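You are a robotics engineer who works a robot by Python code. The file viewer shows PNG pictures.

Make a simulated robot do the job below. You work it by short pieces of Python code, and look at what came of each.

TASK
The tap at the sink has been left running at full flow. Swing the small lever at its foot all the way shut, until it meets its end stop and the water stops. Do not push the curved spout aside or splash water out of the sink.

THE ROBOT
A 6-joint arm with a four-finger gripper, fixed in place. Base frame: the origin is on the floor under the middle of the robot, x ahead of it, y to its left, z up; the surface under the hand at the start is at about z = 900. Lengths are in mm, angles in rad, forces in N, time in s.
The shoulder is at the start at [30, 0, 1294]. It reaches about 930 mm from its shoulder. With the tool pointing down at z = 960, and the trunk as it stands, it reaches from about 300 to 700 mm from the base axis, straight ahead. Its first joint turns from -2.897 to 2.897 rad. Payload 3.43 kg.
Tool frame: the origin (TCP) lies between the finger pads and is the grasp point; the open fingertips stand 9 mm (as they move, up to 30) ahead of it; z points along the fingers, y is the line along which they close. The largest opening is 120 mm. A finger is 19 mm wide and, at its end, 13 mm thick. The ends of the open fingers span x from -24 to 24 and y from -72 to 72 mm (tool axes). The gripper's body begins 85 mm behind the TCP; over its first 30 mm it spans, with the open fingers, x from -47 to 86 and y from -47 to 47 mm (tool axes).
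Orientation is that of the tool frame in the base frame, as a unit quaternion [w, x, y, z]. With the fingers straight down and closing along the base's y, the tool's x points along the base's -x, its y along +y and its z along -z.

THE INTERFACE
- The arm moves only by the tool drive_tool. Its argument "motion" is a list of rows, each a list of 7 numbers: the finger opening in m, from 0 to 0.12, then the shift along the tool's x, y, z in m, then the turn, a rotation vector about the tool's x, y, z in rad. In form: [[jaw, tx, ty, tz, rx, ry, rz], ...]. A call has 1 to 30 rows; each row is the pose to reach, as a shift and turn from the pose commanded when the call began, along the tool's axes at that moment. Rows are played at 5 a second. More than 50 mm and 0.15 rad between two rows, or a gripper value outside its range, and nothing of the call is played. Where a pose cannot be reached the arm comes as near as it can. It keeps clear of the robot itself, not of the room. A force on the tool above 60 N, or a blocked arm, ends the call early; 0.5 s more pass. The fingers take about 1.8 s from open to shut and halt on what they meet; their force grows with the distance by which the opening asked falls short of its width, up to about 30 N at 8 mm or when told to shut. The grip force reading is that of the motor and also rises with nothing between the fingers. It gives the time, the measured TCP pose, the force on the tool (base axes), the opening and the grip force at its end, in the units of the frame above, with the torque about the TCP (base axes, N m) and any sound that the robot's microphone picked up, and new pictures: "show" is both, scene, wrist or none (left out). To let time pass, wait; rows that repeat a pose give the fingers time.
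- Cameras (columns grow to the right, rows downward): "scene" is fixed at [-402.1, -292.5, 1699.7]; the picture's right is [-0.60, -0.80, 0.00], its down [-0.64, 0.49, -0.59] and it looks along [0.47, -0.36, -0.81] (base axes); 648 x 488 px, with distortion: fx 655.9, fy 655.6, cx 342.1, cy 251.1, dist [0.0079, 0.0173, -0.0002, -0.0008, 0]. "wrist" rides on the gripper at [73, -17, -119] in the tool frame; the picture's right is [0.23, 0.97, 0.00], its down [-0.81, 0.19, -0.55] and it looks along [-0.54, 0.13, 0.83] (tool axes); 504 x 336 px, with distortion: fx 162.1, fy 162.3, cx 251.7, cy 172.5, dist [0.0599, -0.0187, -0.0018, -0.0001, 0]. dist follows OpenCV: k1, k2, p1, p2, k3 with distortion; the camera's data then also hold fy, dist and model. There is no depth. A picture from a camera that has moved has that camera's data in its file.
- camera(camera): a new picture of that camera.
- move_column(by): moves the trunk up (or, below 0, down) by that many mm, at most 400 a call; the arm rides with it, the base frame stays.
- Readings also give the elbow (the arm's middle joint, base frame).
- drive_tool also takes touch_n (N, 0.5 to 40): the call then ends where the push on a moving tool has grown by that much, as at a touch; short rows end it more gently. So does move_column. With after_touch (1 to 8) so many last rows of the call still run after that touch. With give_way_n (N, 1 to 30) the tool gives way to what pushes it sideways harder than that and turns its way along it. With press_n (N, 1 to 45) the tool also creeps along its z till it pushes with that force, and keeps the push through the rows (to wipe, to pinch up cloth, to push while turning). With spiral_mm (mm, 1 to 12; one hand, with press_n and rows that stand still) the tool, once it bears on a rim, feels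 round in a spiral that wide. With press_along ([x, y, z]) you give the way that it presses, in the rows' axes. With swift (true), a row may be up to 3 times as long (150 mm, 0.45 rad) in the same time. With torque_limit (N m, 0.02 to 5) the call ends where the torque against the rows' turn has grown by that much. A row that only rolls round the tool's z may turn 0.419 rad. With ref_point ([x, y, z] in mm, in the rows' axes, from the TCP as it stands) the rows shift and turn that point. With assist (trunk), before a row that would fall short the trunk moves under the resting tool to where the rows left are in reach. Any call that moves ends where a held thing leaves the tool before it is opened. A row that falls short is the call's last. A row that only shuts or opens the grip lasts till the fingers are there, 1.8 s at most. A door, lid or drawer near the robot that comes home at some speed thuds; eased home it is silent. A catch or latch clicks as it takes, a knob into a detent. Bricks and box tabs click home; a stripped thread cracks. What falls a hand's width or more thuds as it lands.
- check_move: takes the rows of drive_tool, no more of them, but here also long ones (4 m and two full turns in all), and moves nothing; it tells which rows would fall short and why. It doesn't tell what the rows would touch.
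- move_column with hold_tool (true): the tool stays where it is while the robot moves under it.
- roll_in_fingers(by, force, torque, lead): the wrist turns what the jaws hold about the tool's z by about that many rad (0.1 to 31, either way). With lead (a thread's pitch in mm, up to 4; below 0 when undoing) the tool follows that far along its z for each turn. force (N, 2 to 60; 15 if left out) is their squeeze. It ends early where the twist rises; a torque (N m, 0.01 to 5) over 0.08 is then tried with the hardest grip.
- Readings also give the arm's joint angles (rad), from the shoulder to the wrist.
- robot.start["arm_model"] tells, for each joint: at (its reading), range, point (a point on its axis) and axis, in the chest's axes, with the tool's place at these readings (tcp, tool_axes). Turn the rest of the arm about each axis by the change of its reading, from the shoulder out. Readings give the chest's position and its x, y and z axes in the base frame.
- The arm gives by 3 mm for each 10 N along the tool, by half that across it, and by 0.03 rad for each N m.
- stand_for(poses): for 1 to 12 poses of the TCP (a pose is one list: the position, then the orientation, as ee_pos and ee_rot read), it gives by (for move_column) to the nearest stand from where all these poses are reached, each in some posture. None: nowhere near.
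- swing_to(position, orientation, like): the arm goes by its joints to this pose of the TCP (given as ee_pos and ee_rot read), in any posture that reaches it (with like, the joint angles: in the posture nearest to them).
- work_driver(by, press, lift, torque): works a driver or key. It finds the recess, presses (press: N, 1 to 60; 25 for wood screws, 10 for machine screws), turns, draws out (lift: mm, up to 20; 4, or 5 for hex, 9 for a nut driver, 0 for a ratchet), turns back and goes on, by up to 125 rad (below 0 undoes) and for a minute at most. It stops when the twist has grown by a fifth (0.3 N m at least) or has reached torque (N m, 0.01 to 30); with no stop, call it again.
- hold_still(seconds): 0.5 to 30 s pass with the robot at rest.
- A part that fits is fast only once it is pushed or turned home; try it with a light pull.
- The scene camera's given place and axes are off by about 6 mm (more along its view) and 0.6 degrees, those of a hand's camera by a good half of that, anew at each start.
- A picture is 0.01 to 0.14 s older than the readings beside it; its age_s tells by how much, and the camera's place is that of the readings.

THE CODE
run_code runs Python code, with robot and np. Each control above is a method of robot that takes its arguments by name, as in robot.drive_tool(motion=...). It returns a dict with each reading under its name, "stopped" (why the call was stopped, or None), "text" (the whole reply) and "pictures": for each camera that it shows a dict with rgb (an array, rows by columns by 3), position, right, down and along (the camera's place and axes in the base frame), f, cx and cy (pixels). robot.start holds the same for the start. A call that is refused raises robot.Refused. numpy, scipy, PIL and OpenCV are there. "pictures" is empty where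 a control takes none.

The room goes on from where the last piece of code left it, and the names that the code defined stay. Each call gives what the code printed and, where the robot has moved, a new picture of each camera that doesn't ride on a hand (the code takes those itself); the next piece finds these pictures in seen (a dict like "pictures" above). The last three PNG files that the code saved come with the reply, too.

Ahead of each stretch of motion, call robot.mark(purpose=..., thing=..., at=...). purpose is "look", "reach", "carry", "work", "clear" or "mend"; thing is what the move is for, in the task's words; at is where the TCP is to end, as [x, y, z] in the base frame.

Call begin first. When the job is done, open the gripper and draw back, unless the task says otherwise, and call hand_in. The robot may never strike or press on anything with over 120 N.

Request:
begin()

```text
The code runs in /workdir/runs/start0.
time_s: 0.0
ee_pos: [-217.2, -351.4, 1180.0]
ee_rot: [0.0, 0.001, 1.0, 0.001]
wrist_force: [0.2, 0.7, -0.6]
ft_torque: [0.01, 0.0, -0.03]
grip_width: 119.6
grasp_force: 0.1
joint angles: [2.183, 0.356, 0.0, 1.92, 0.0, 0.866, -2.183]
elbow: [-61.1, -130.9, 1611.3]
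trunk travel left (down, up): [-205.0, 235.0]
chest position: [-0.7, 0.3, 1293.2]
chest axes: [[1.0, -0.0004, 0.0], [0.0004, 1.0, 0.0], [0.0, 0.0, 1.0]]
at 0 s; pictures: scene
```

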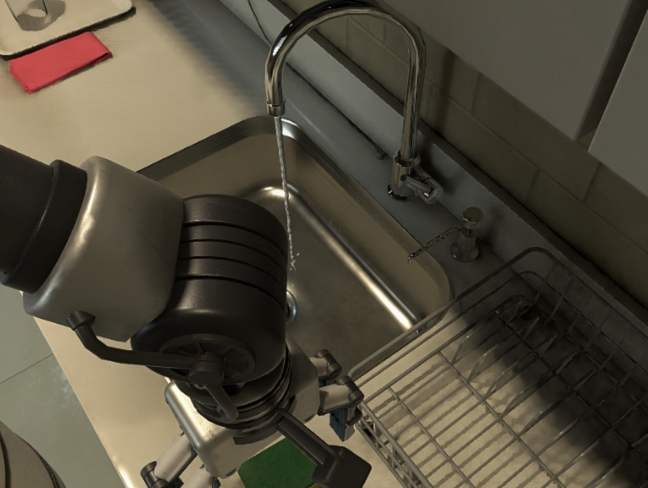

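```python
from PIL import Image
import cv2
print(robot.start.keys())
print(robot.start['arm_model'])
s=robot.camera(camera='scene'); w=robot.camera(camera='wrist')
print(s['text']); print(w['text'])
S0=s['pictures']['scene']; W0=w['pictures']['wrist']
for k,v in S0.items():
    if k!='rgb': print(k,v)
for k,v in W0.items():
    if k!='rgb': print(k,v)
Image.fromarray(S0['rgb']).resize((1296,976),Image.LANCZOS).save('s.png')
Image.fromarray(S0['rgb'][130:280,360:510]).resize((1050,1050),Image.BICUBIC).save('sc.png')
Image.fromarray(W0['rgb']).resize((1512,1008),Image.LANCZOS).save('w.png')
```

```text
dict_keys(['stopped', 'text', 'time_s', 'ee_pos', 'ee_rot', 'wrist_force', 'ft_torque', 'grip_width', 'grasp_force', 'joint angles', 'elbow', 'trunk travel left (down, up)', 'chest position', 'chest axes', 'pictures', 'arm_model'])
{'at': [2.18323, 0.35587, 0.0, 1.91916, -0.00035, 0.86638, -2.18253], 'range': [[-2.86234, 2.86234], [-1.46608, 2.05949], [0.0, 0.0], [0.03491, 2.56563], [-2.86234, 2.86234], [-2.00713, 2.00713], [-3.00197, 3.00197]], 'point': [[30.0, 0.0, -163.8], [30.0, 0.0, 0.0], [8.8, -30.2, 99.4], [-60.8, -129.2, 318.6], [-120.3, -213.9, 279.1], [-217.6, -352.3, 135.4], [-217.6, -352.3, 65.4]], 'axis': [[0.0, 0.0, -1.0], [0.8182, -0.5749, 0.0], [0.0, 0.0, 0.0], [0.8182, -0.5749, 0.0], [-0.4381, -0.6235, -0.6475], [0.8184, -0.5747, -0.0003], [-0.0003, 0.0001, -1.0]], 'slides': [False, False, False, False, False, False, False], 'tcp': [-217.6, -352.3, -112.6], 'tool_axes': [[-1.0, 0.0004, 0.0003], [0.0004, 1.0, 0.0001], [-0.0003, 0.0001, -1.0]]}
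taken
taken
position [-402.1 -292.5 1699.7]
right [-0.6028 -0.7979  0.    ]
down [-0.6426  0.4855 -0.5927]
along [ 0.4729 -0.3573 -0.8054]
f 655.9
cx 342.1
cy 251.1
fy 655.6
dist [ 0.0079  0.0173 -0.0002 -0.0008  0.    ]
model radial
age_s 0.084
position [-289.2 -369.4 1300. ]
right [-2.293e-01  9.733e-01  8.000e-04]
down [0.8112 0.1907 0.5527]
along [ 0.5378  0.1274 -0.8333]
f 162.1
cx 251.7
cy 172.5
fy 162.3
dist [ 0.0599 -0.0187 -0.0018 -0.0001  0.    ]
model radial
age_s 0.087
at 0 s; pictures: s.png, sc.png, w.png
```

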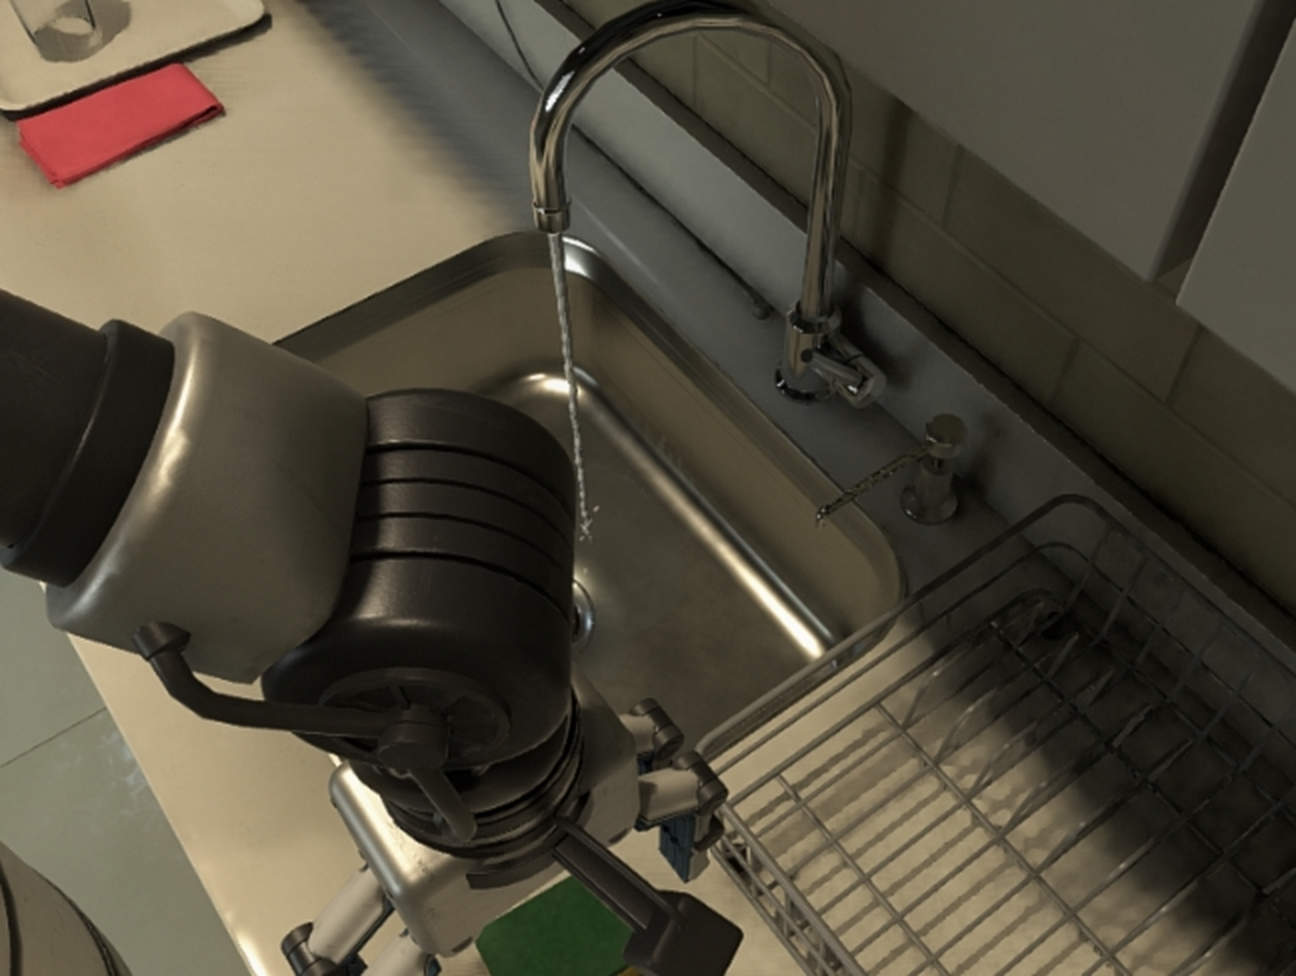

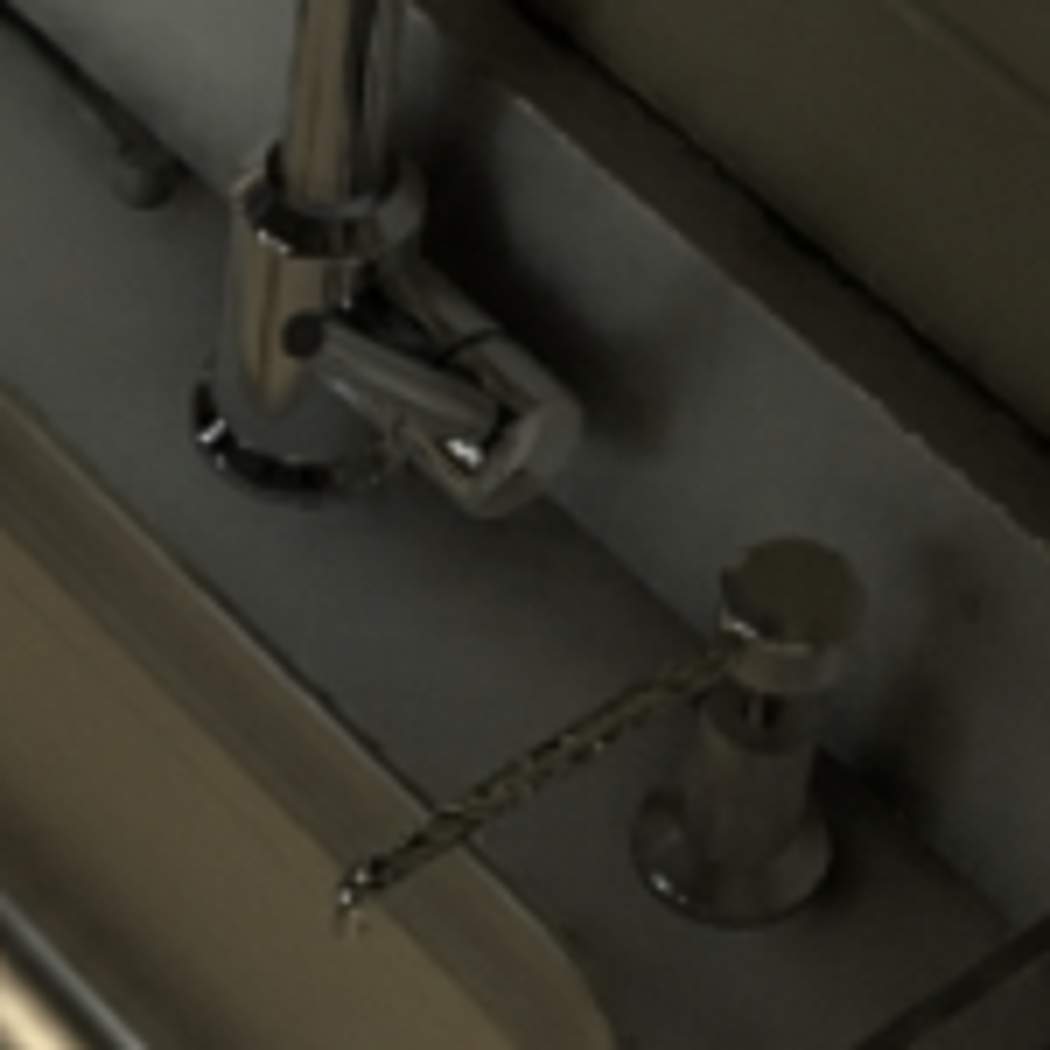

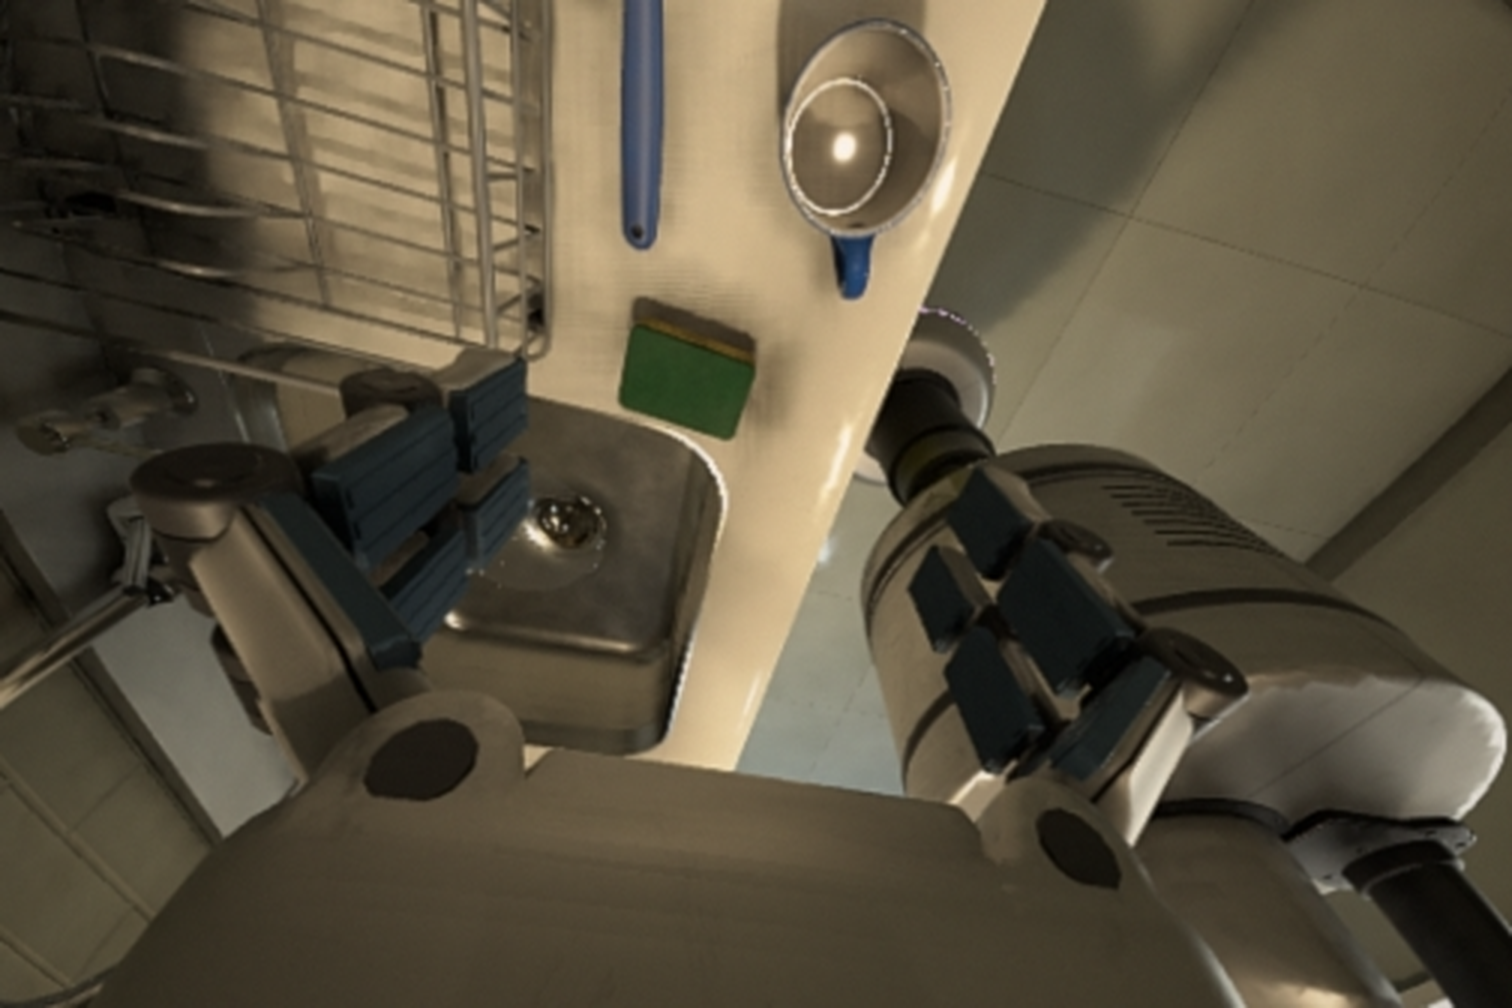

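```python
def ray(P,u,v):
    K=np.array([[P['f'],0,P['cx']],[0,P['fy'],P['cy']],[0,0,1]])
    p=cv2.undistortPointsIter(np.array([[[u,v]]],float),K,np.array(P['dist'],float),None,None,(3,100,1e-9))[0,0]
    d=np.array(P['right'])*p[0]+np.array(P['down'])*p[1]+np.array(P['along'])
    return np.array(P['position'],float),d/np.linalg.norm(d)
def hit(P,u,v,ax=2,val=900):
    o,d=ray(P,u,v); return o+d*(val-o[ax])/d[ax]
def proj(P,X):
    X=np.atleast_2d(np.array(X,float))-np.array(P['position'])
    R=np.array([P['right'],P['down'],P['along']])
    K=np.array([[P['f'],0,P['cx']],[0,P['fy'],P['cy']],[0,0,1]])
    return cv2.projectPoints(X@R.T,np.zeros(3),np.zeros(3),K,np.array(P['dist'],float))[0][:,0]
def tri(obs):
    A=np.zeros((3,3));b=np.zeros(3);rs=[]
    for P,u,v in obs:
        o,d=ray(P,u,v);M=np.eye(3)-np.outer(d,d);A+=M;b+=M@o;rs.append((o,M))
    X=np.linalg.solve(A,b)
    return X,[round(np.linalg.norm(M@(X-o)),1) for o,M in rs]
np.set_printoptions(precision=1,suppress=True)
c=lambda x,y:(360+(x+.5)/7-.5,130+(y+.5)/7-.5)
print('tap base',hit(S0,*c(300,410)))
print('soap base',hit(S0,*c(732,845)))
print('backsplash foot',hit(S0,*c(560,505)),hit(S0,*c(1000,910)),hit(S0,*c(200,180)))
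print('sink back edge',hit(S0,*c(10,390)),hit(S0,*c(480,860)))
print('counter front',hit(S0,35,318),hit(S0,125,485))
print('counter front W',hit(W0,1045/3,0),hit(W0,740/3,765/3))
# averaged pictures
def avg(cam,n=8):
    ps=[robot.camera(camera=cam)['pictures'][cam] for _ in range(n)]
    P=dict(ps[-1]);P['rgb']=np.mean([p['rgb'].astype(float) for p in ps],0);return P
def crop(P,x0,y0,x1,y1,k,name,g=0.6):
    im=P['rgb'][y0:y1,x0:x1].astype(float)
    im=np.clip(255*(im/max(np.percentile(im,99.7),1))**g,0,255).astype(np.uint8)
    Image.fromarray(im).resize(((x1-x0)*k,(y1-y0)*k),Image.BICUBIC).save(name)
SA=avg('scene');WA=avg('wrist')
crop(SA,375,140,455,220,13,'sc.png',0.7)
crop(WA,0,110,100,250,8,'wc.png',0.7)
crop(SA,0,0,648,488,2,'s.png',0.6)
```

```text
tap base [ 109.8 -802.5  900. ]
soap base [ -42.8 -795.8  900. ]
backsplash foot [  51.7 -831.2  900. ] [ -90.1 -829.6  900. ] [ 181.4 -831.3  900. ]
sink back edge [ 155.4 -752.5  900. ] [ -13.  -749.6  900. ]
counter front [ 234.1 -233.1  900. ] [ -53.4 -230.7  900. ]
counter front W [-407.5 -229.2  900. ] [ 396.7 -230.1  900. ]
at 0 s; pictures: sc.png, wc.png, s.png
```

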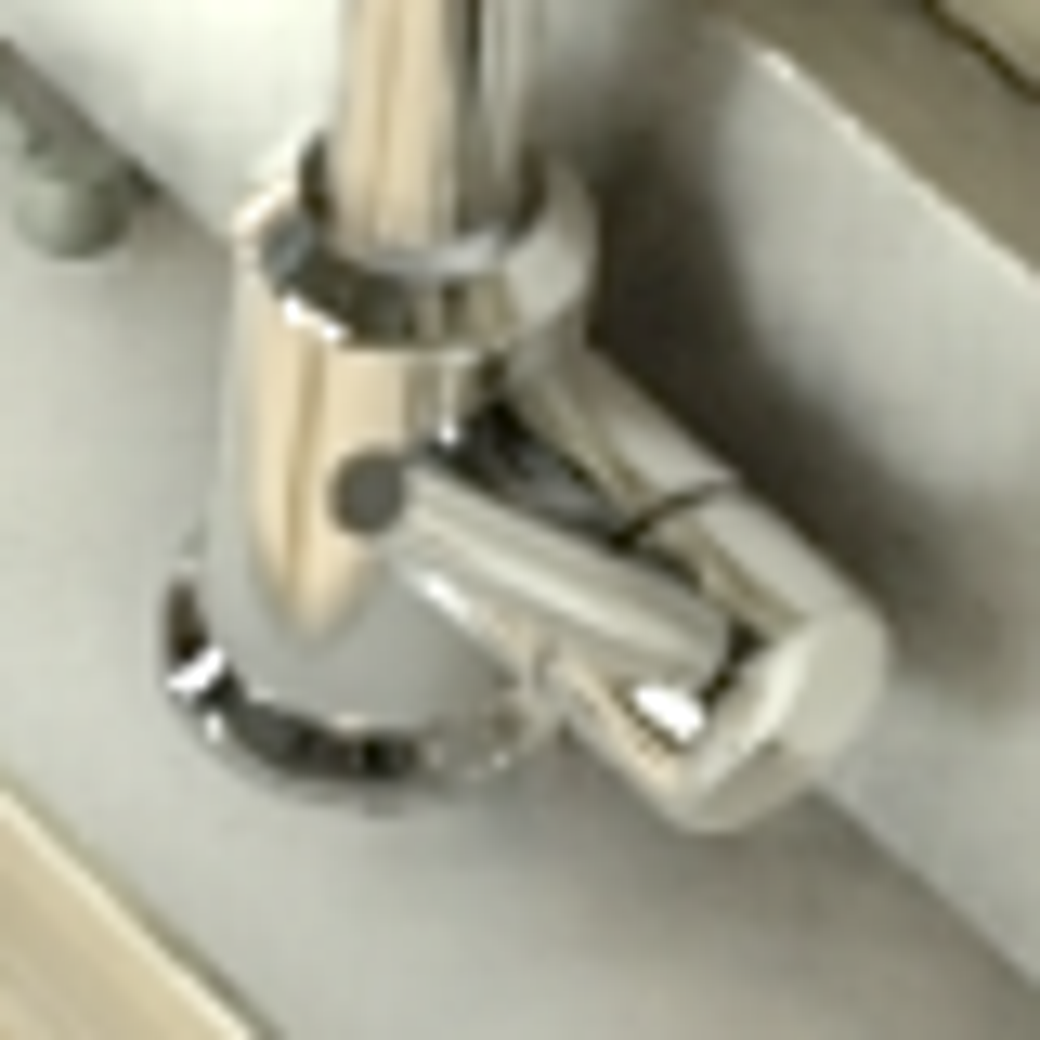

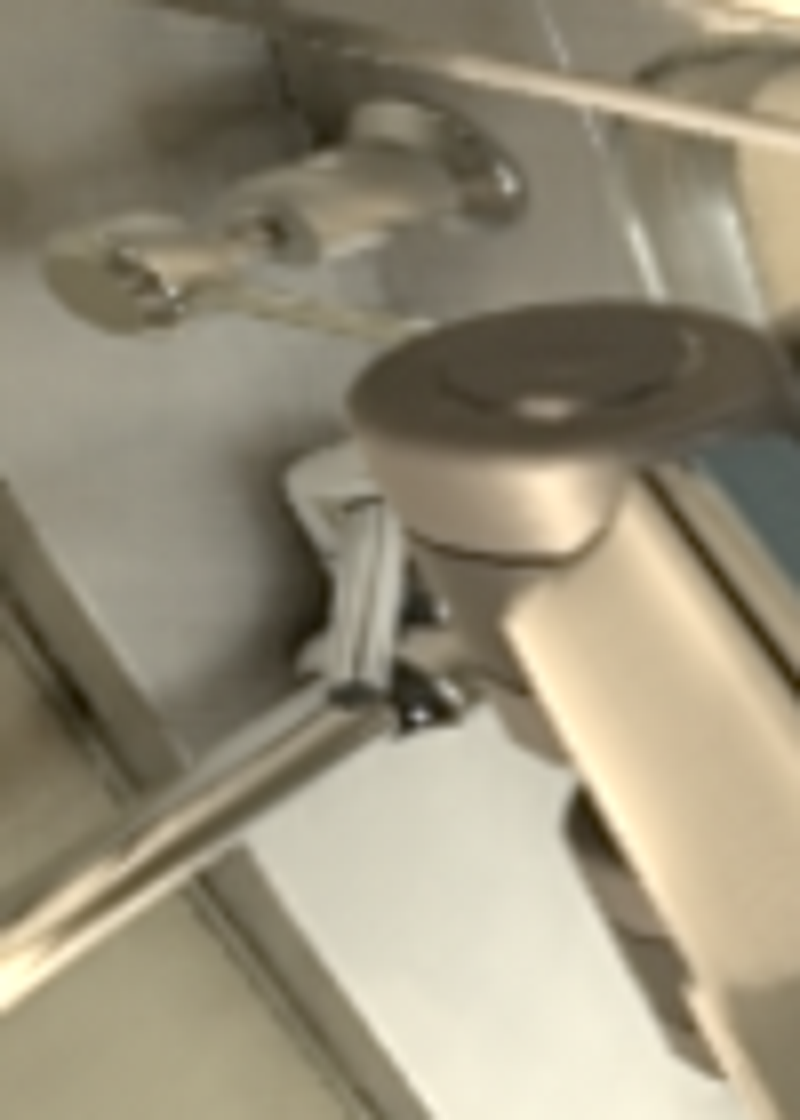

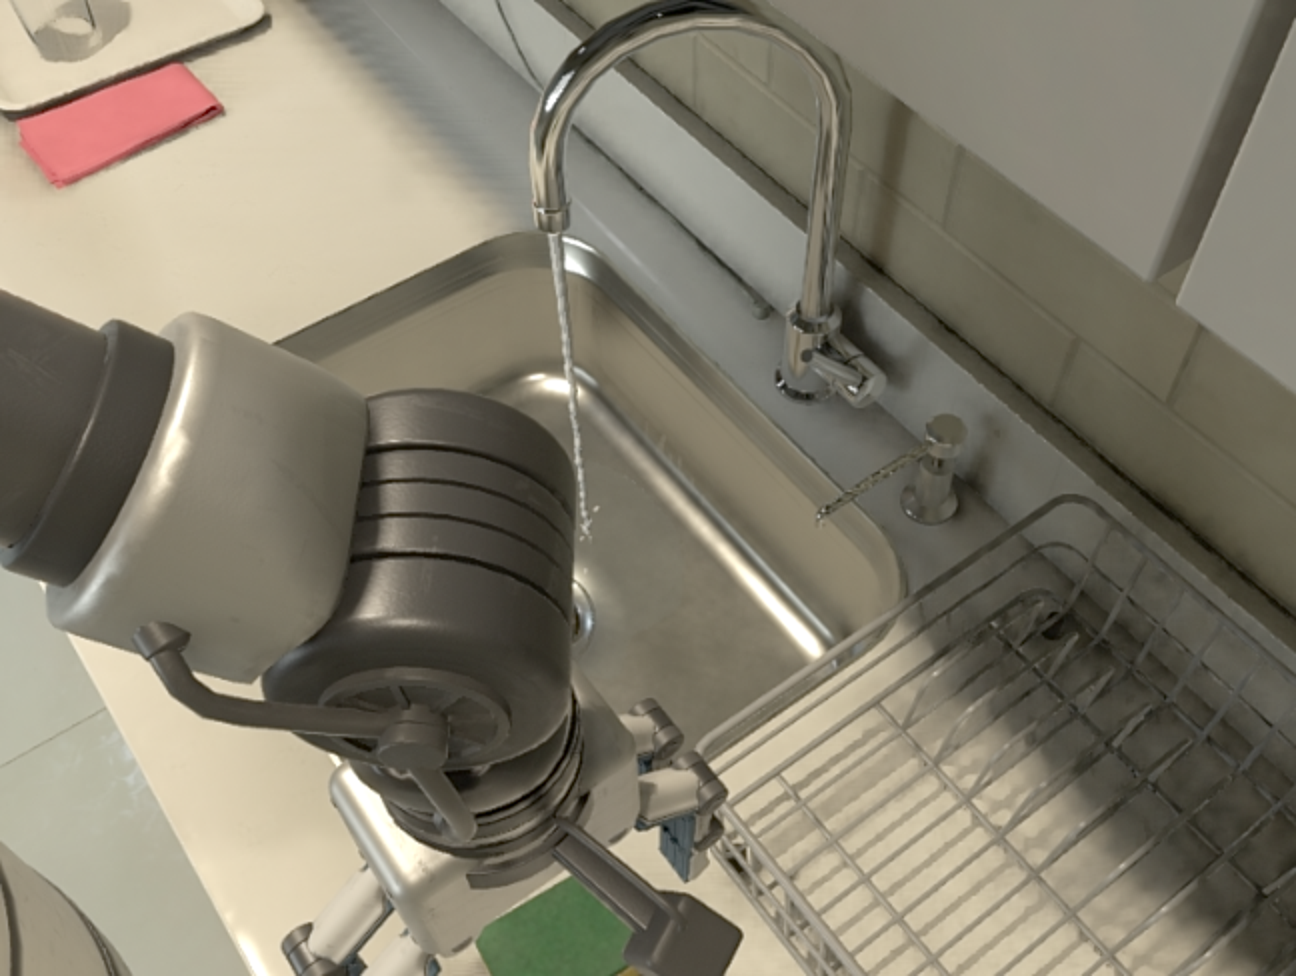

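```python
cs=lambda x,y:(375+(x+.5)/13-.5,140+(y+.5)/13-.5)
cw=lambda x,y:((x+.5)/8-.5,110+(y+.5)/8-.5)
print('tip',tri([(S0,*cs(370,492)),(W0,*cw(358,693))]))
print('root',tri([(S0,*cs(690,655)),(W0,*cw(372,515))]))
print('soap top',tri([(S0,*c(792,590)),(W0,*cw(100,290))]))
print('soap base',tri([(S0,*c(732,845)),(W0,*cw(440,160))]))
print('base',hit(S0,*cs(365,650)))
for y in(-795,-802):
    print('hub end',hit(S0,*cs(795,730),1,y),'seam',hit(S0,*cs(640,590),1,y),'body top',hit(S0,*cs(420,210),1,y))
    print('pipe',hit(S0,417,50,1,y))
for x in (40,50,60): print('tip at x',hit(S0,*cs(370,492),0,x),hit(S0,*cs(690,655),0,x))
for x in (90,110,130): print('outlet',hit(S0,276,113,0,x),'top',hit(S0,345,6,0,x),'stream',hit(S0,293,265,0,x))
print('soap nozzle',hit(S0,*c(350,900),0,-43))
print('cab corner',[hit(S0,575,140,2,z) for z in (1350,1400,1450,1500)])
print('cab edge',[hit(S0,385,0,2,z) for z in (1350,1400,1450,1500)])
print('backsplash top',hit(S0,*c(520,100),1,-831))
crop(WA,0,0,504,336,3,'w.png',0.6)
```

```text
tip (array([  36.1, -728.8, 1037. ]), [np.float64(0.7), np.float64(0.7)])
root (array([  37.8, -784.2,  972.2]), [np.float64(0.8), np.float64(0.8)])
soap top (array([ -49.7, -784.6, 1001.3]), [np.float64(0.0), np.float64(0.0)])
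soap base (array([ -48.4, -788.8,  911.2]), [np.float64(0.5), np.float64(0.5)])
base [ 107.3 -800.8  900. ]
hub end [  30.7 -795.   958.7] seam [  57.7 -795.   958.8] body top [ 100.6 -795.   986.5]
pipe [ 103.6 -795.  1174.8]
hub end [  36.8 -802.   948.4] seam [  64.1 -802.   948.5] body top [ 107.6 -802.   976.6]
pipe [ 110.7 -802.  1167.5]
tip at x [  40.  -731.7 1032. ] [  40.  -785.6  969.7]
tip at x [  50.  -741.6 1016.9] [  50.  -796.7  953.2]
tip at x [  60.  -751.6 1001.8] [  60.  -807.9  936.7]
outlet [  90.  -571.5 1198.9] top [  90.  -668.2 1294.8] stream [  90.  -572.8  901.7]
outlet [ 110.  -582.8 1178.6] top [ 110.  -683.5 1278.4] stream [ 110.  -584.2  869.2]
outlet [ 130.  -594.2 1158.2] top [ 130.  -698.8 1261.9] stream [ 130.  -595.6  836.8]
soap nozzle [ -43.  -678.4  978.1]
cab corner [array([-219.7, -650.9, 1350. ]), array([-245.8, -599.6, 1400. ]), array([-271.9, -548.4, 1450. ]), array([-297.9, -497.1, 1500. ])]
cab edge [array([   8.3, -652.1, 1350. ]), array([ -50.4, -600.7, 1400. ]), array([-109.1, -549.3, 1450. ]), array([-167.8, -497.8, 1500. ])]
backsplash top [  82.7 -831.  1003.9]
at 0 s; pictures: w.png
```

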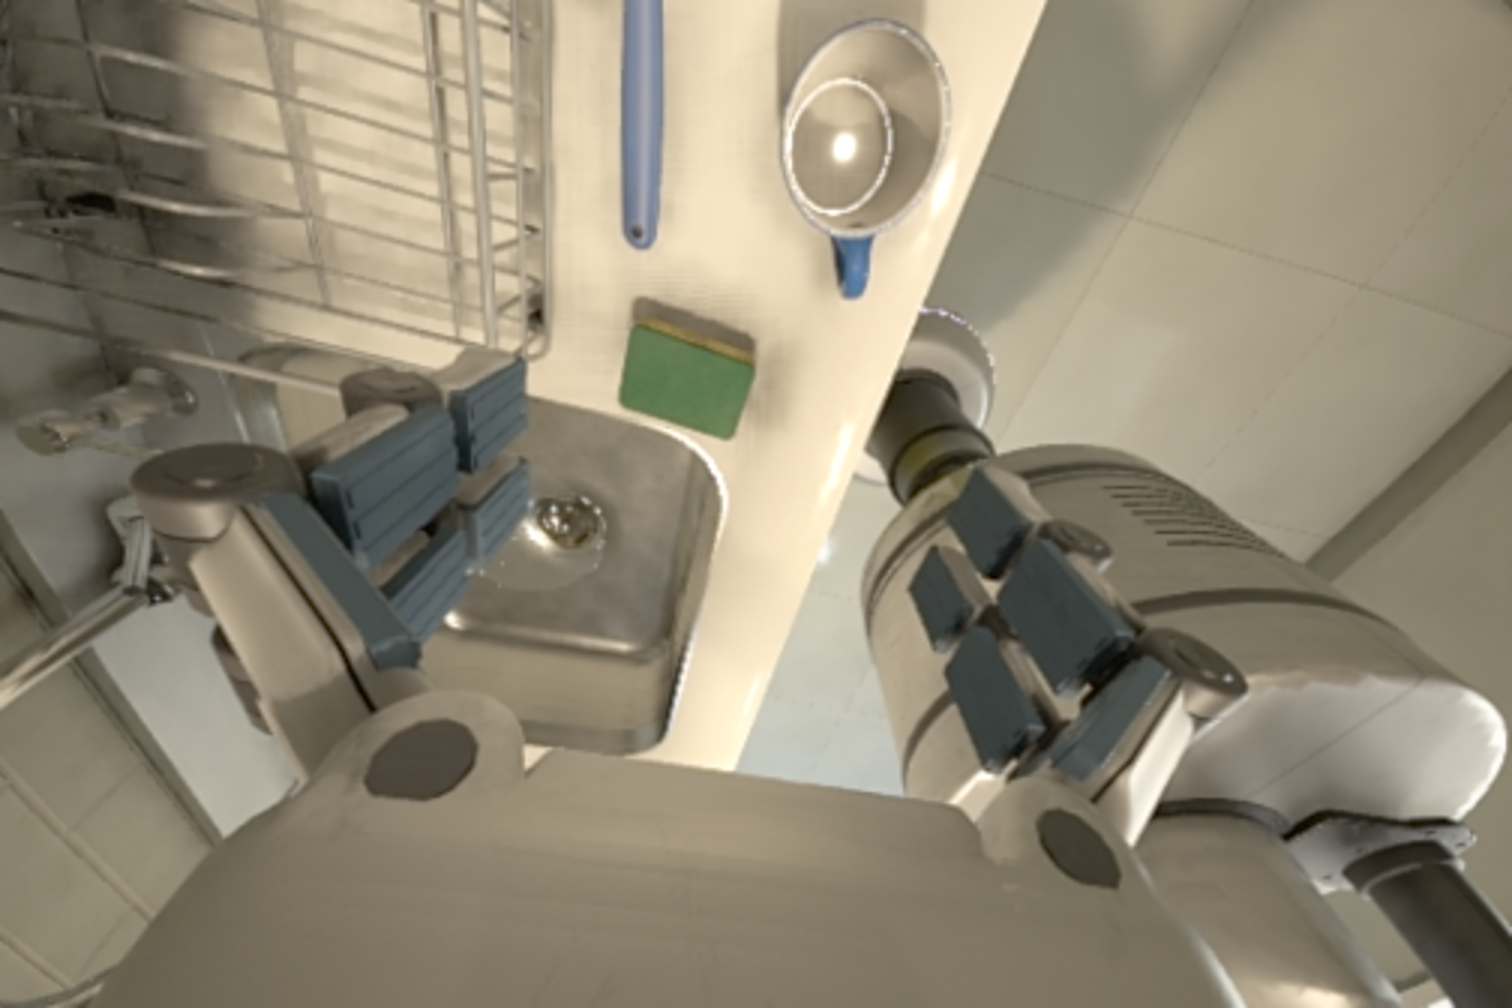

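```python
from scipy.spatial.transform import Rotation as Rot, Slerp
from scipy.optimize import least_squares
for z in (990,1010,1030):
    print(z,'front',hit(S0,360,402,2,z),hit(S0,435,487,2,z),hit(W0,156,1,2,z),hit(W0,163,113,2,z))
    print(z,'side',hit(S0,355,369,2,z),hit(S0,525,250,2,z),hit(W0,1,105,2,z),hit(W0,113,128,2,z))
AM=robot.start['arm_model'];q0=np.array(AM['at']);chest=np.array(robot.start['chest position'])
def fk(q,ch=None):
    ch=chest if ch is None else ch
    R=np.eye(3);t=np.zeros(3);pts=[]
    for i in range(7):
        p=np.array(AM['point'][i]);a=np.array(AM['axis'][i]);pts.append(R@p+t+ch)
        if np.linalg.norm(a)<.5: continue
        Ri=Rot.from_rotvec(a/np.linalg.norm(a)*(q[i]-q0[i])).as_matrix()
        t=t+R@(p-Ri@p);R=R@Ri
    return R@np.array(AM['tcp'])+t+ch,R@np.array(AM['tool_axes']).T,pts
def ik(p,R,seed):
    idx=[0,1,3,4,5,6]
    def f(x):
        q=np.zeros(7);q[idx]=x;P,Q,_=fk(q);return np.r_[(P-p)/200,Rot.from_matrix(Q@R.T).as_rotvec()]
    r=least_squares(f,np.array(seed)[idx]);q=np.zeros(7);q[idx]=r.x;return q,r.cost
def ori(yaw,pitch):
    y,p=np.radians([yaw,pitch]);z=np.array([np.sin(y)*np.cos(p),-np.cos(y)*np.cos(p),-np.sin(p)]);x=np.array([-np.cos(y),-np.sin(y),0])
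    return np.c_[x,np.cross(z,x),z]
def quat(R):
    q=Rot.from_matrix(R).as_quat();return [float(q[3]),*map(float,q[:3])]
def Rq(q): return Rot.from_quat([*q[1:],q[0]]).as_matrix()
np.set_printoptions(precision=2,suppress=True)
Rw=ori(12,18);print(Rw)
pre=np.array([5,-615,1055.])
for p in (pre,[26,-715,1010],[26,-775,1040]):
    q,cst=ik(np.array(p,float),Rw,[1.7,.9,0,1.6,0,-.7,-1.57]);print(p,q,cst,fk(q)[2][3],fk(q)[2][5])
qp,_=ik(pre,Rw,[1.7,.9,0,1.6,0,-.7,-1.57])
for s in np.linspace(0,1,11):
    P,Q,pts=fk(q0+(qp-q0)*s);print(round(s,1),P,'low finger',P+Q@[24,72,9],'far finger',P+Q@[24,-72,9],'cam',P+Q@[73,-17,-119],'wrist',pts[5])
print(robot.stand_for(poses=[[*map(float,p),*quat(Rw)] for p in (pre,[26,-715,1010],[26,-785,1040])])['text'])
```

```text
990 front [-169.6 -494.   990. ] [-293.  -498.6  990. ] [-322.2 -505.8  990. ] [-177.9 -508.1  990. ]
990 side [-133.2 -514.8  990. ] [-132.2 -804.7  990. ] [-125.1 -780.6  990. ] [-126.7 -599.5  990. ]
1010 front [-176.1 -488.3 1010. ] [-296.1 -492.8 1010. ] [-320. -497. 1010.] [-185.1 -499.1 1010. ]
1010 side [-140.8 -508.6 1010. ] [-139.8 -790.3 1010. ] [-135.7 -754.  1010. ] [-137.2 -584.6 1010. ]
1030 front [-182.7 -482.6 1030. ] [-299.1 -487.  1030. ] [-317.9 -488.2 1030. ] [-192.3 -490.2 1030. ]
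1030 side [-148.4 -502.3 1030. ] [-147.4 -775.9 1030. ] [-146.3 -727.5 1030. ] [-147.7 -569.8 1030. ]
[[-0.98 -0.06  0.2 ]
 [-0.21  0.3  -0.93]
 [ 0.   -0.95 -0.31]]
[   5. -615. 1055.] [ 1.76  1.    0.    2.03 -0.41 -1.15 -1.52] 3.620777862396827e-30 [ -30.36 -312.29 1451.86] [ -44.11 -384.3  1131.63]
[26, -715, 1010] [ 1.68  1.21  0.    1.59 -0.38 -0.94 -1.44] 7.557138771181742e-31 [  -7.71 -341.95 1382.3 ] [ -23.11 -484.3  1086.63]
[26, -775, 1040] [ 1.67  1.23  0.    1.36 -0.44 -0.74 -1.34] 3.726416248475953e-19 [  -3.82 -343.88 1376.2 ] [ -23.11 -544.31 1116.63]
0.0 [-218.3 -352.  1180.6] low finger [-242.27 -279.99 1171.61] far finger [-242.33 -423.99 1171.6 ] cam [-291.27 -368.98 1299.62] wrist [-218.3 -352.  1428.6]
0.1 [-228.5  -390.02 1151.76] low finger [-254.03 -319.24 1138.38] far finger [-252.4  -462.61 1151.64] cam [-290.29 -396.12 1277.95] wrist [-206.23 -367.   1397.68]
0.2 [-231.53 -429.   1126.77] low finger [-259.36 -360.36 1107.93] far finger [-253.91 -501.49 1136.04] cam [-284.01 -422.42 1257.09] wrist [-192.22 -379.68 1366.62]
0.3 [-226.55 -467.88 1105.54] low finger [-257.21 -402.55 1080.37] far finger [-246.39 -539.24 1124.35] cam [-272.52 -447.18 1236.83] wrist [-176.52 -389.89 1335.58]
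0.4 [-213.13 -505.28 1087.94] low finger [-246.77 -444.63 1055.83] far finger [-229.91 -574.3  1116.13] cam [-256.08 -469.7  1217.05] wrist [-159.42 -397.46 1304.72]
0.5 [-191.32 -539.64 1073.87] low finger [-227.6  -485.13 1034.45] far finger [-205.1  -605.01 1110.99] cam [-235.16 -489.26 1197.64] wrist [-141.21 -402.31 1274.2 ]
0.6 [-161.73 -569.32 1063.25] low finger [-199.74 -522.38 1016.43] far finger [-173.13 -629.8  1108.57] cam [-210.36 -505.22 1178.6 ] wrist [-122.18 -404.35 1244.15]
0.7 [-125.47 -592.79 1056.08] low finger [-163.78 -554.66 1002.05] far finger [-135.69 -647.37 1108.59] cam [-182.45 -517.06 1159.99] wrist [-102.66 -403.55 1214.73]
0.8 [ -84.2  -608.75 1052.33] low finger [-120.86 -580.32  991.61] far finger [ -94.83 -656.82 1110.8 ] cam [-152.28 -524.37 1141.9 ] wrist [ -82.93 -399.92 1186.08]
0.9 [ -39.93 -616.3  1052.  ] low finger [ -72.66 -597.96  985.41] far finger [ -52.84 -657.7  1114.93] cam [-120.76 -526.91 1124.5 ] wrist [ -63.32 -393.48 1158.34]
1.0 [   5. -615. 1055.] low finger [ -21.32 -606.6   983.74] far finger [ -12.07 -650.13 1120.69] cam [ -88.84 -524.61 1107.94] wrist [ -44.11 -384.3  1131.63]
by: -100.0
at 0 s; pictures: scene
```

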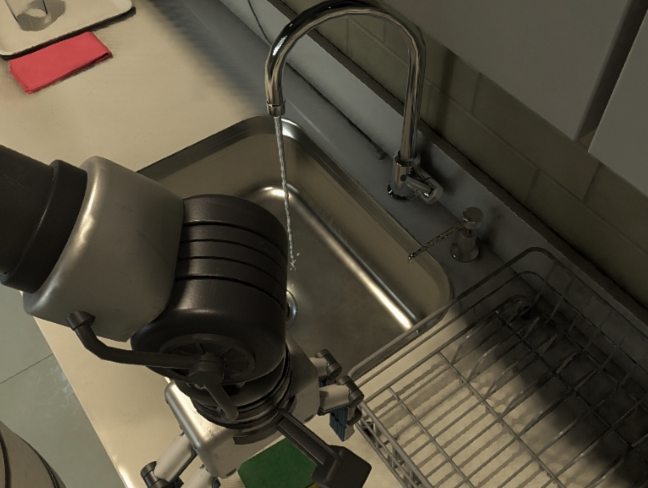

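```python
cur_p=np.array(robot.start['ee_pos']);cur_R=Rq(robot.start['ee_rot'])
def rows(poses,p0=None,R0=None):
    p0=cur_p if p0 is None else p0;R0=cur_R if R0 is None else R0
    return [[float(j),*map(float,R0.T@(np.array(p)-p0)/1000),*map(float,Rot.from_matrix(R0.T@R).as_rotvec())] for j,p,R in poses]
for p in (pre,[26,-715,1010],[26,-785,1040]):
    print(p,robot.stand_for(poses=[[*map(float,p),*quat(Rw)]])['text'])
    print(robot.check_move(motion=rows([(0,p,Rw)]))['text'])
```

```text
[   5. -615. 1055.] by: 0.0
would fall short: row 1 (row 1: joint 6 at its end (1 is at the shoulder); short by 224.0 mm and 0.803 rad; another posture of the arm reaches the last pose; with assist the robot looks for a place from which the rows are in reach)
[26, -715, 1010] by: 0.0
would fall short: row 1 (row 1: joint 6 at its end (1 is at the shoulder); short by 283.0 mm and 0.768 rad; another posture of the arm reaches the last pose; with assist the robot looks for a place from which the rows are in reach)
[26, -785, 1040] by: -100.0
would fall short: row 1 (row 1: joint 6 at its end (1 is at the shoulder); short by 286.0 mm and 0.716 rad; another posture of the arm reaches the last pose; with assist the robot looks for a place from which the rows are in reach)
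at 0 s; pictures: scene
```

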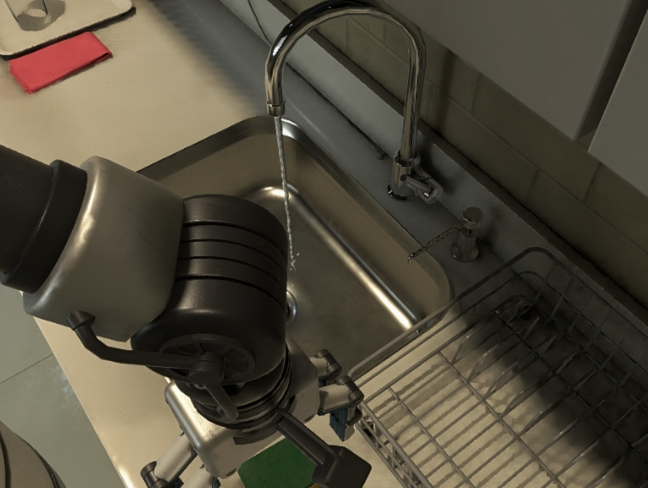

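```python
from scipy.interpolate import PchipInterpolator, CubicSpline
pre=np.array([10,-650,1030.])
qp,_=ik(pre,Rw,[1.7,.9,0,1.6,0,-.7,-1.57]);print(qp)
def build(N=18):
    out=[];qs=[];seed=q0[[0,1,3]]
    P0=fk(q0)[0]
    B=[P0,np.array([-130,-420,1180.]),np.array([-15,-530,1100.]),pre]
    for i in range(1,N+1):
        t=i/N;s=0.5*t+0.5*(3*t*t-2*t**3)
        p=(1-s)**3*B[0]+3*s*(1-s)**2*B[1]+3*s*s*(1-s)*B[2]+s**3*B[3]
        q=q0+(qp-q0)*s
        u=np.clip((s-.55)/.45,0,1);u=3*u*u-2*u**3
        q[4]=qp[4]*u
        def f(x):
            qq=q.copy();qq[[0,1,3]]=x;return fk(qq)[0]-p
        seed=least_squares(f,seed).x;q[[0,1,3]]=seed
        P,Q,pts=fk(q);out.append((max(0,0.12*(1-i/12)),P+(cur_p-P0)*(1-s),Q));qs.append(q)
    return out,qs
path,qs=build(16)
pp,RR=cur_p,cur_R
for (j,P,Q),q in zip(path,qs):
    print(P.round(),q,'step',round(np.linalg.norm(P-pp)),round(Rot.from_matrix(RR.T@Q).magnitude(),3),'cam',(P+Q@[73,-17,-119]).round(),'wr',fk(q)[2][5].round(),'el',fk(q)[2][3].round());pp,RR=P,Q
ext=[(0,np.array(p,float),Rw) for p in ([20,-690,1015],[26,-715,1010],[26,-740,1025],[26,-760,1035],[26,-775,1040],[26,-785,1040],[26,-800,1040])]
print(robot.check_move(motion=rows(path+ext))['text'])
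```

```text
[ 1.73  1.1   0.    1.87 -0.4  -1.09 -1.5 ]
[-207. -359. 1180.] [ 2.15  0.33  0.    1.97 -0.    0.79 -2.16] step 12 0.056 cam [-277. -371. 1301.] wr [-201. -349. 1428.] el [ -53. -124. 1616.]
[-195. -369. 1178.] [ 2.12  0.3   0.    2.02 -0.    0.7  -2.13] step 17 0.066 cam [-260. -375. 1303.] wr [-180. -345. 1425.] el [ -43. -119. 1620.]
[-179. -382. 1175.] [ 2.07  0.27  0.    2.08 -0.    0.59 -2.09] step 20 0.075 cam [-240. -380. 1302.] wr [-157. -341. 1419.] el [ -34. -115. 1624.]
[-161. -398. 1171.] [ 2.02  0.26  0.    2.14 -0.    0.47 -2.04] step 24 0.081 cam [-219. -386. 1298.] wr [-133. -338. 1410.] el [ -26. -114. 1625.]
[-142. -416. 1164.] [ 1.96  0.26  0.    2.19 -0.    0.33 -2.  ] step 27 0.084 cam [-197. -394. 1291.] wr [-110. -336. 1397.] el [ -19. -118. 1625.]
[-121. -436. 1155.] [ 1.9   0.29  0.    2.23 -0.    0.19 -1.95] step 30 0.085 cam [-176. -404. 1281.] wr [ -88. -337. 1380.] el [ -15. -127. 1622.]
[-100. -458. 1144.] [ 1.85  0.33  0.    2.25 -0.    0.04 -1.89] step 32 0.086 cam [-155. -416. 1267.] wr [ -67. -339. 1359.] el [ -11. -143. 1616.]
[ -80. -481. 1131.] [ 1.79  0.39  0.    2.27 -0.   -0.11 -1.84] step 34 0.086 cam [-136. -430. 1249.] wr [ -49. -345. 1336.] el [  -8. -163. 1607.]
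[ -61. -506. 1117.] [ 1.75  0.46  0.    2.26 -0.   -0.27 -1.79] step 34 0.087 cam [-118. -445. 1230.] wr [ -34. -352. 1310.] el [  -4. -188. 1593.]
[ -43. -530. 1102.] [ 1.72  0.55  0.    2.24 -0.05 -0.42 -1.74] step 34 0.094 cam [-104. -462. 1209.] wr [ -24. -360. 1281.] el [  -2. -214. 1575.]
[ -28. -555. 1087.] [ 1.71  0.65  0.    2.2  -0.14 -0.56 -1.69] step 32 0.105 cam [ -94. -482. 1188.] wr [ -21. -369. 1251.] el [  -3. -240. 1553.]
[ -15. -578. 1073.] [ 1.71  0.75  0.    2.15 -0.23 -0.7  -1.64] step 30 0.108 cam [ -88. -501. 1165.] wr [ -24. -379. 1220.] el [  -8. -264. 1528.]
[  -5. -600. 1060.] [ 1.72  0.85  0.    2.08 -0.31 -0.82 -1.59] step 28 0.105 cam [ -86. -520. 1142.] wr [ -29. -390. 1189.] el [ -14. -286. 1500.]
[   2. -620. 1048.] [ 1.73  0.94  0.    2.01 -0.36 -0.93 -1.56] step 24 0.098 cam [ -85. -536. 1120.] wr [ -35. -401. 1158.] el [ -19. -304. 1471.]
[   7. -637. 1038.] [ 1.73  1.03  0.    1.93 -0.39 -1.02 -1.52] step 20 0.087 cam [ -84. -549. 1100.] wr [ -38. -411. 1130.] el [ -23. -317. 1445.]
[  10. -650. 1030.] [ 1.73  1.1   0.    1.87 -0.4  -1.09 -1.5 ] step 16 0.072 cam [ -84. -560. 1083.] wr [ -39. -419. 1107.] el [ -24. -327. 1422.]
every row is in reach
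at 0 s; pictures: scene
```

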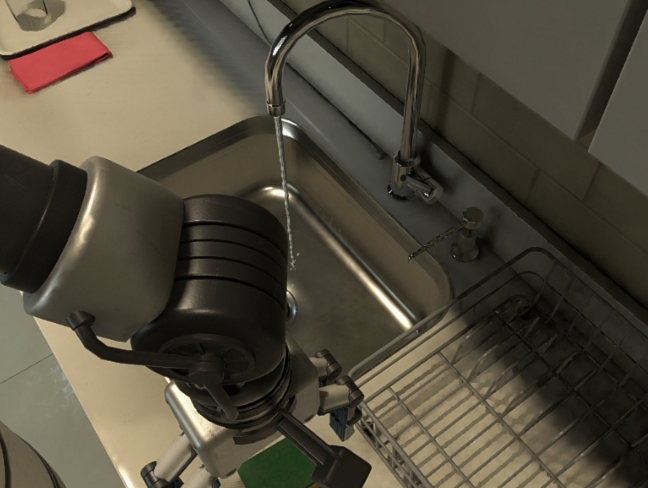

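```python
R0m=Rot.from_matrix(fk(q0)[1]).as_matrix()
m=rows(path,cur_p,R0m)
ck=robot.check_move(motion=rows(path+ext,cur_p,R0m))['text'];print(ck)
if 'every row' in ck:
    robot.mark(purpose='reach',thing='small lever at the foot of the tap',at=[float(v) for v in pre])
    r=robot.drive_tool(motion=m);print(r['text'])
    cmd_p,cmd_R=pre.copy(),Rw.copy()
    W1=avg('wrist',5);S1=avg('scene',5)
    crop(W1,0,0,504,336,3,'w.png',0.6);crop(S1,0,0,648,488,2,'s.png',0.6)
```

```text
every row is in reach
time_s: 3.8
ee_pos: [9.2, -650.6, 1031.3]
ee_rot: [0.064, -0.085, 0.804, -0.585]
wrist_force: [-0.1, -0.2, 0.5]
ft_torque: [0.03, 0.01, 0.0]
grip_width: 0.2
grasp_force: 24.8
joint angles: [1.74, 1.1, 0.0, 1.862, -0.412, -1.091, -1.491]
elbow: [-26.2, -327.3, 1421.4]
joints allow a turn about the tool's z of: [4.363, -1.396]
trunk travel left (down, up): [-205.0, 235.0]
chest position: [-0.8, 0.6, 1293.2]
chest axes: [[1.0, 0.0, 0.0001], [0.0, 1.0, -0.0003], [-0.0001, 0.0003, 1.0]]
at 4 s; pictures: scene, w.png, s.png
```

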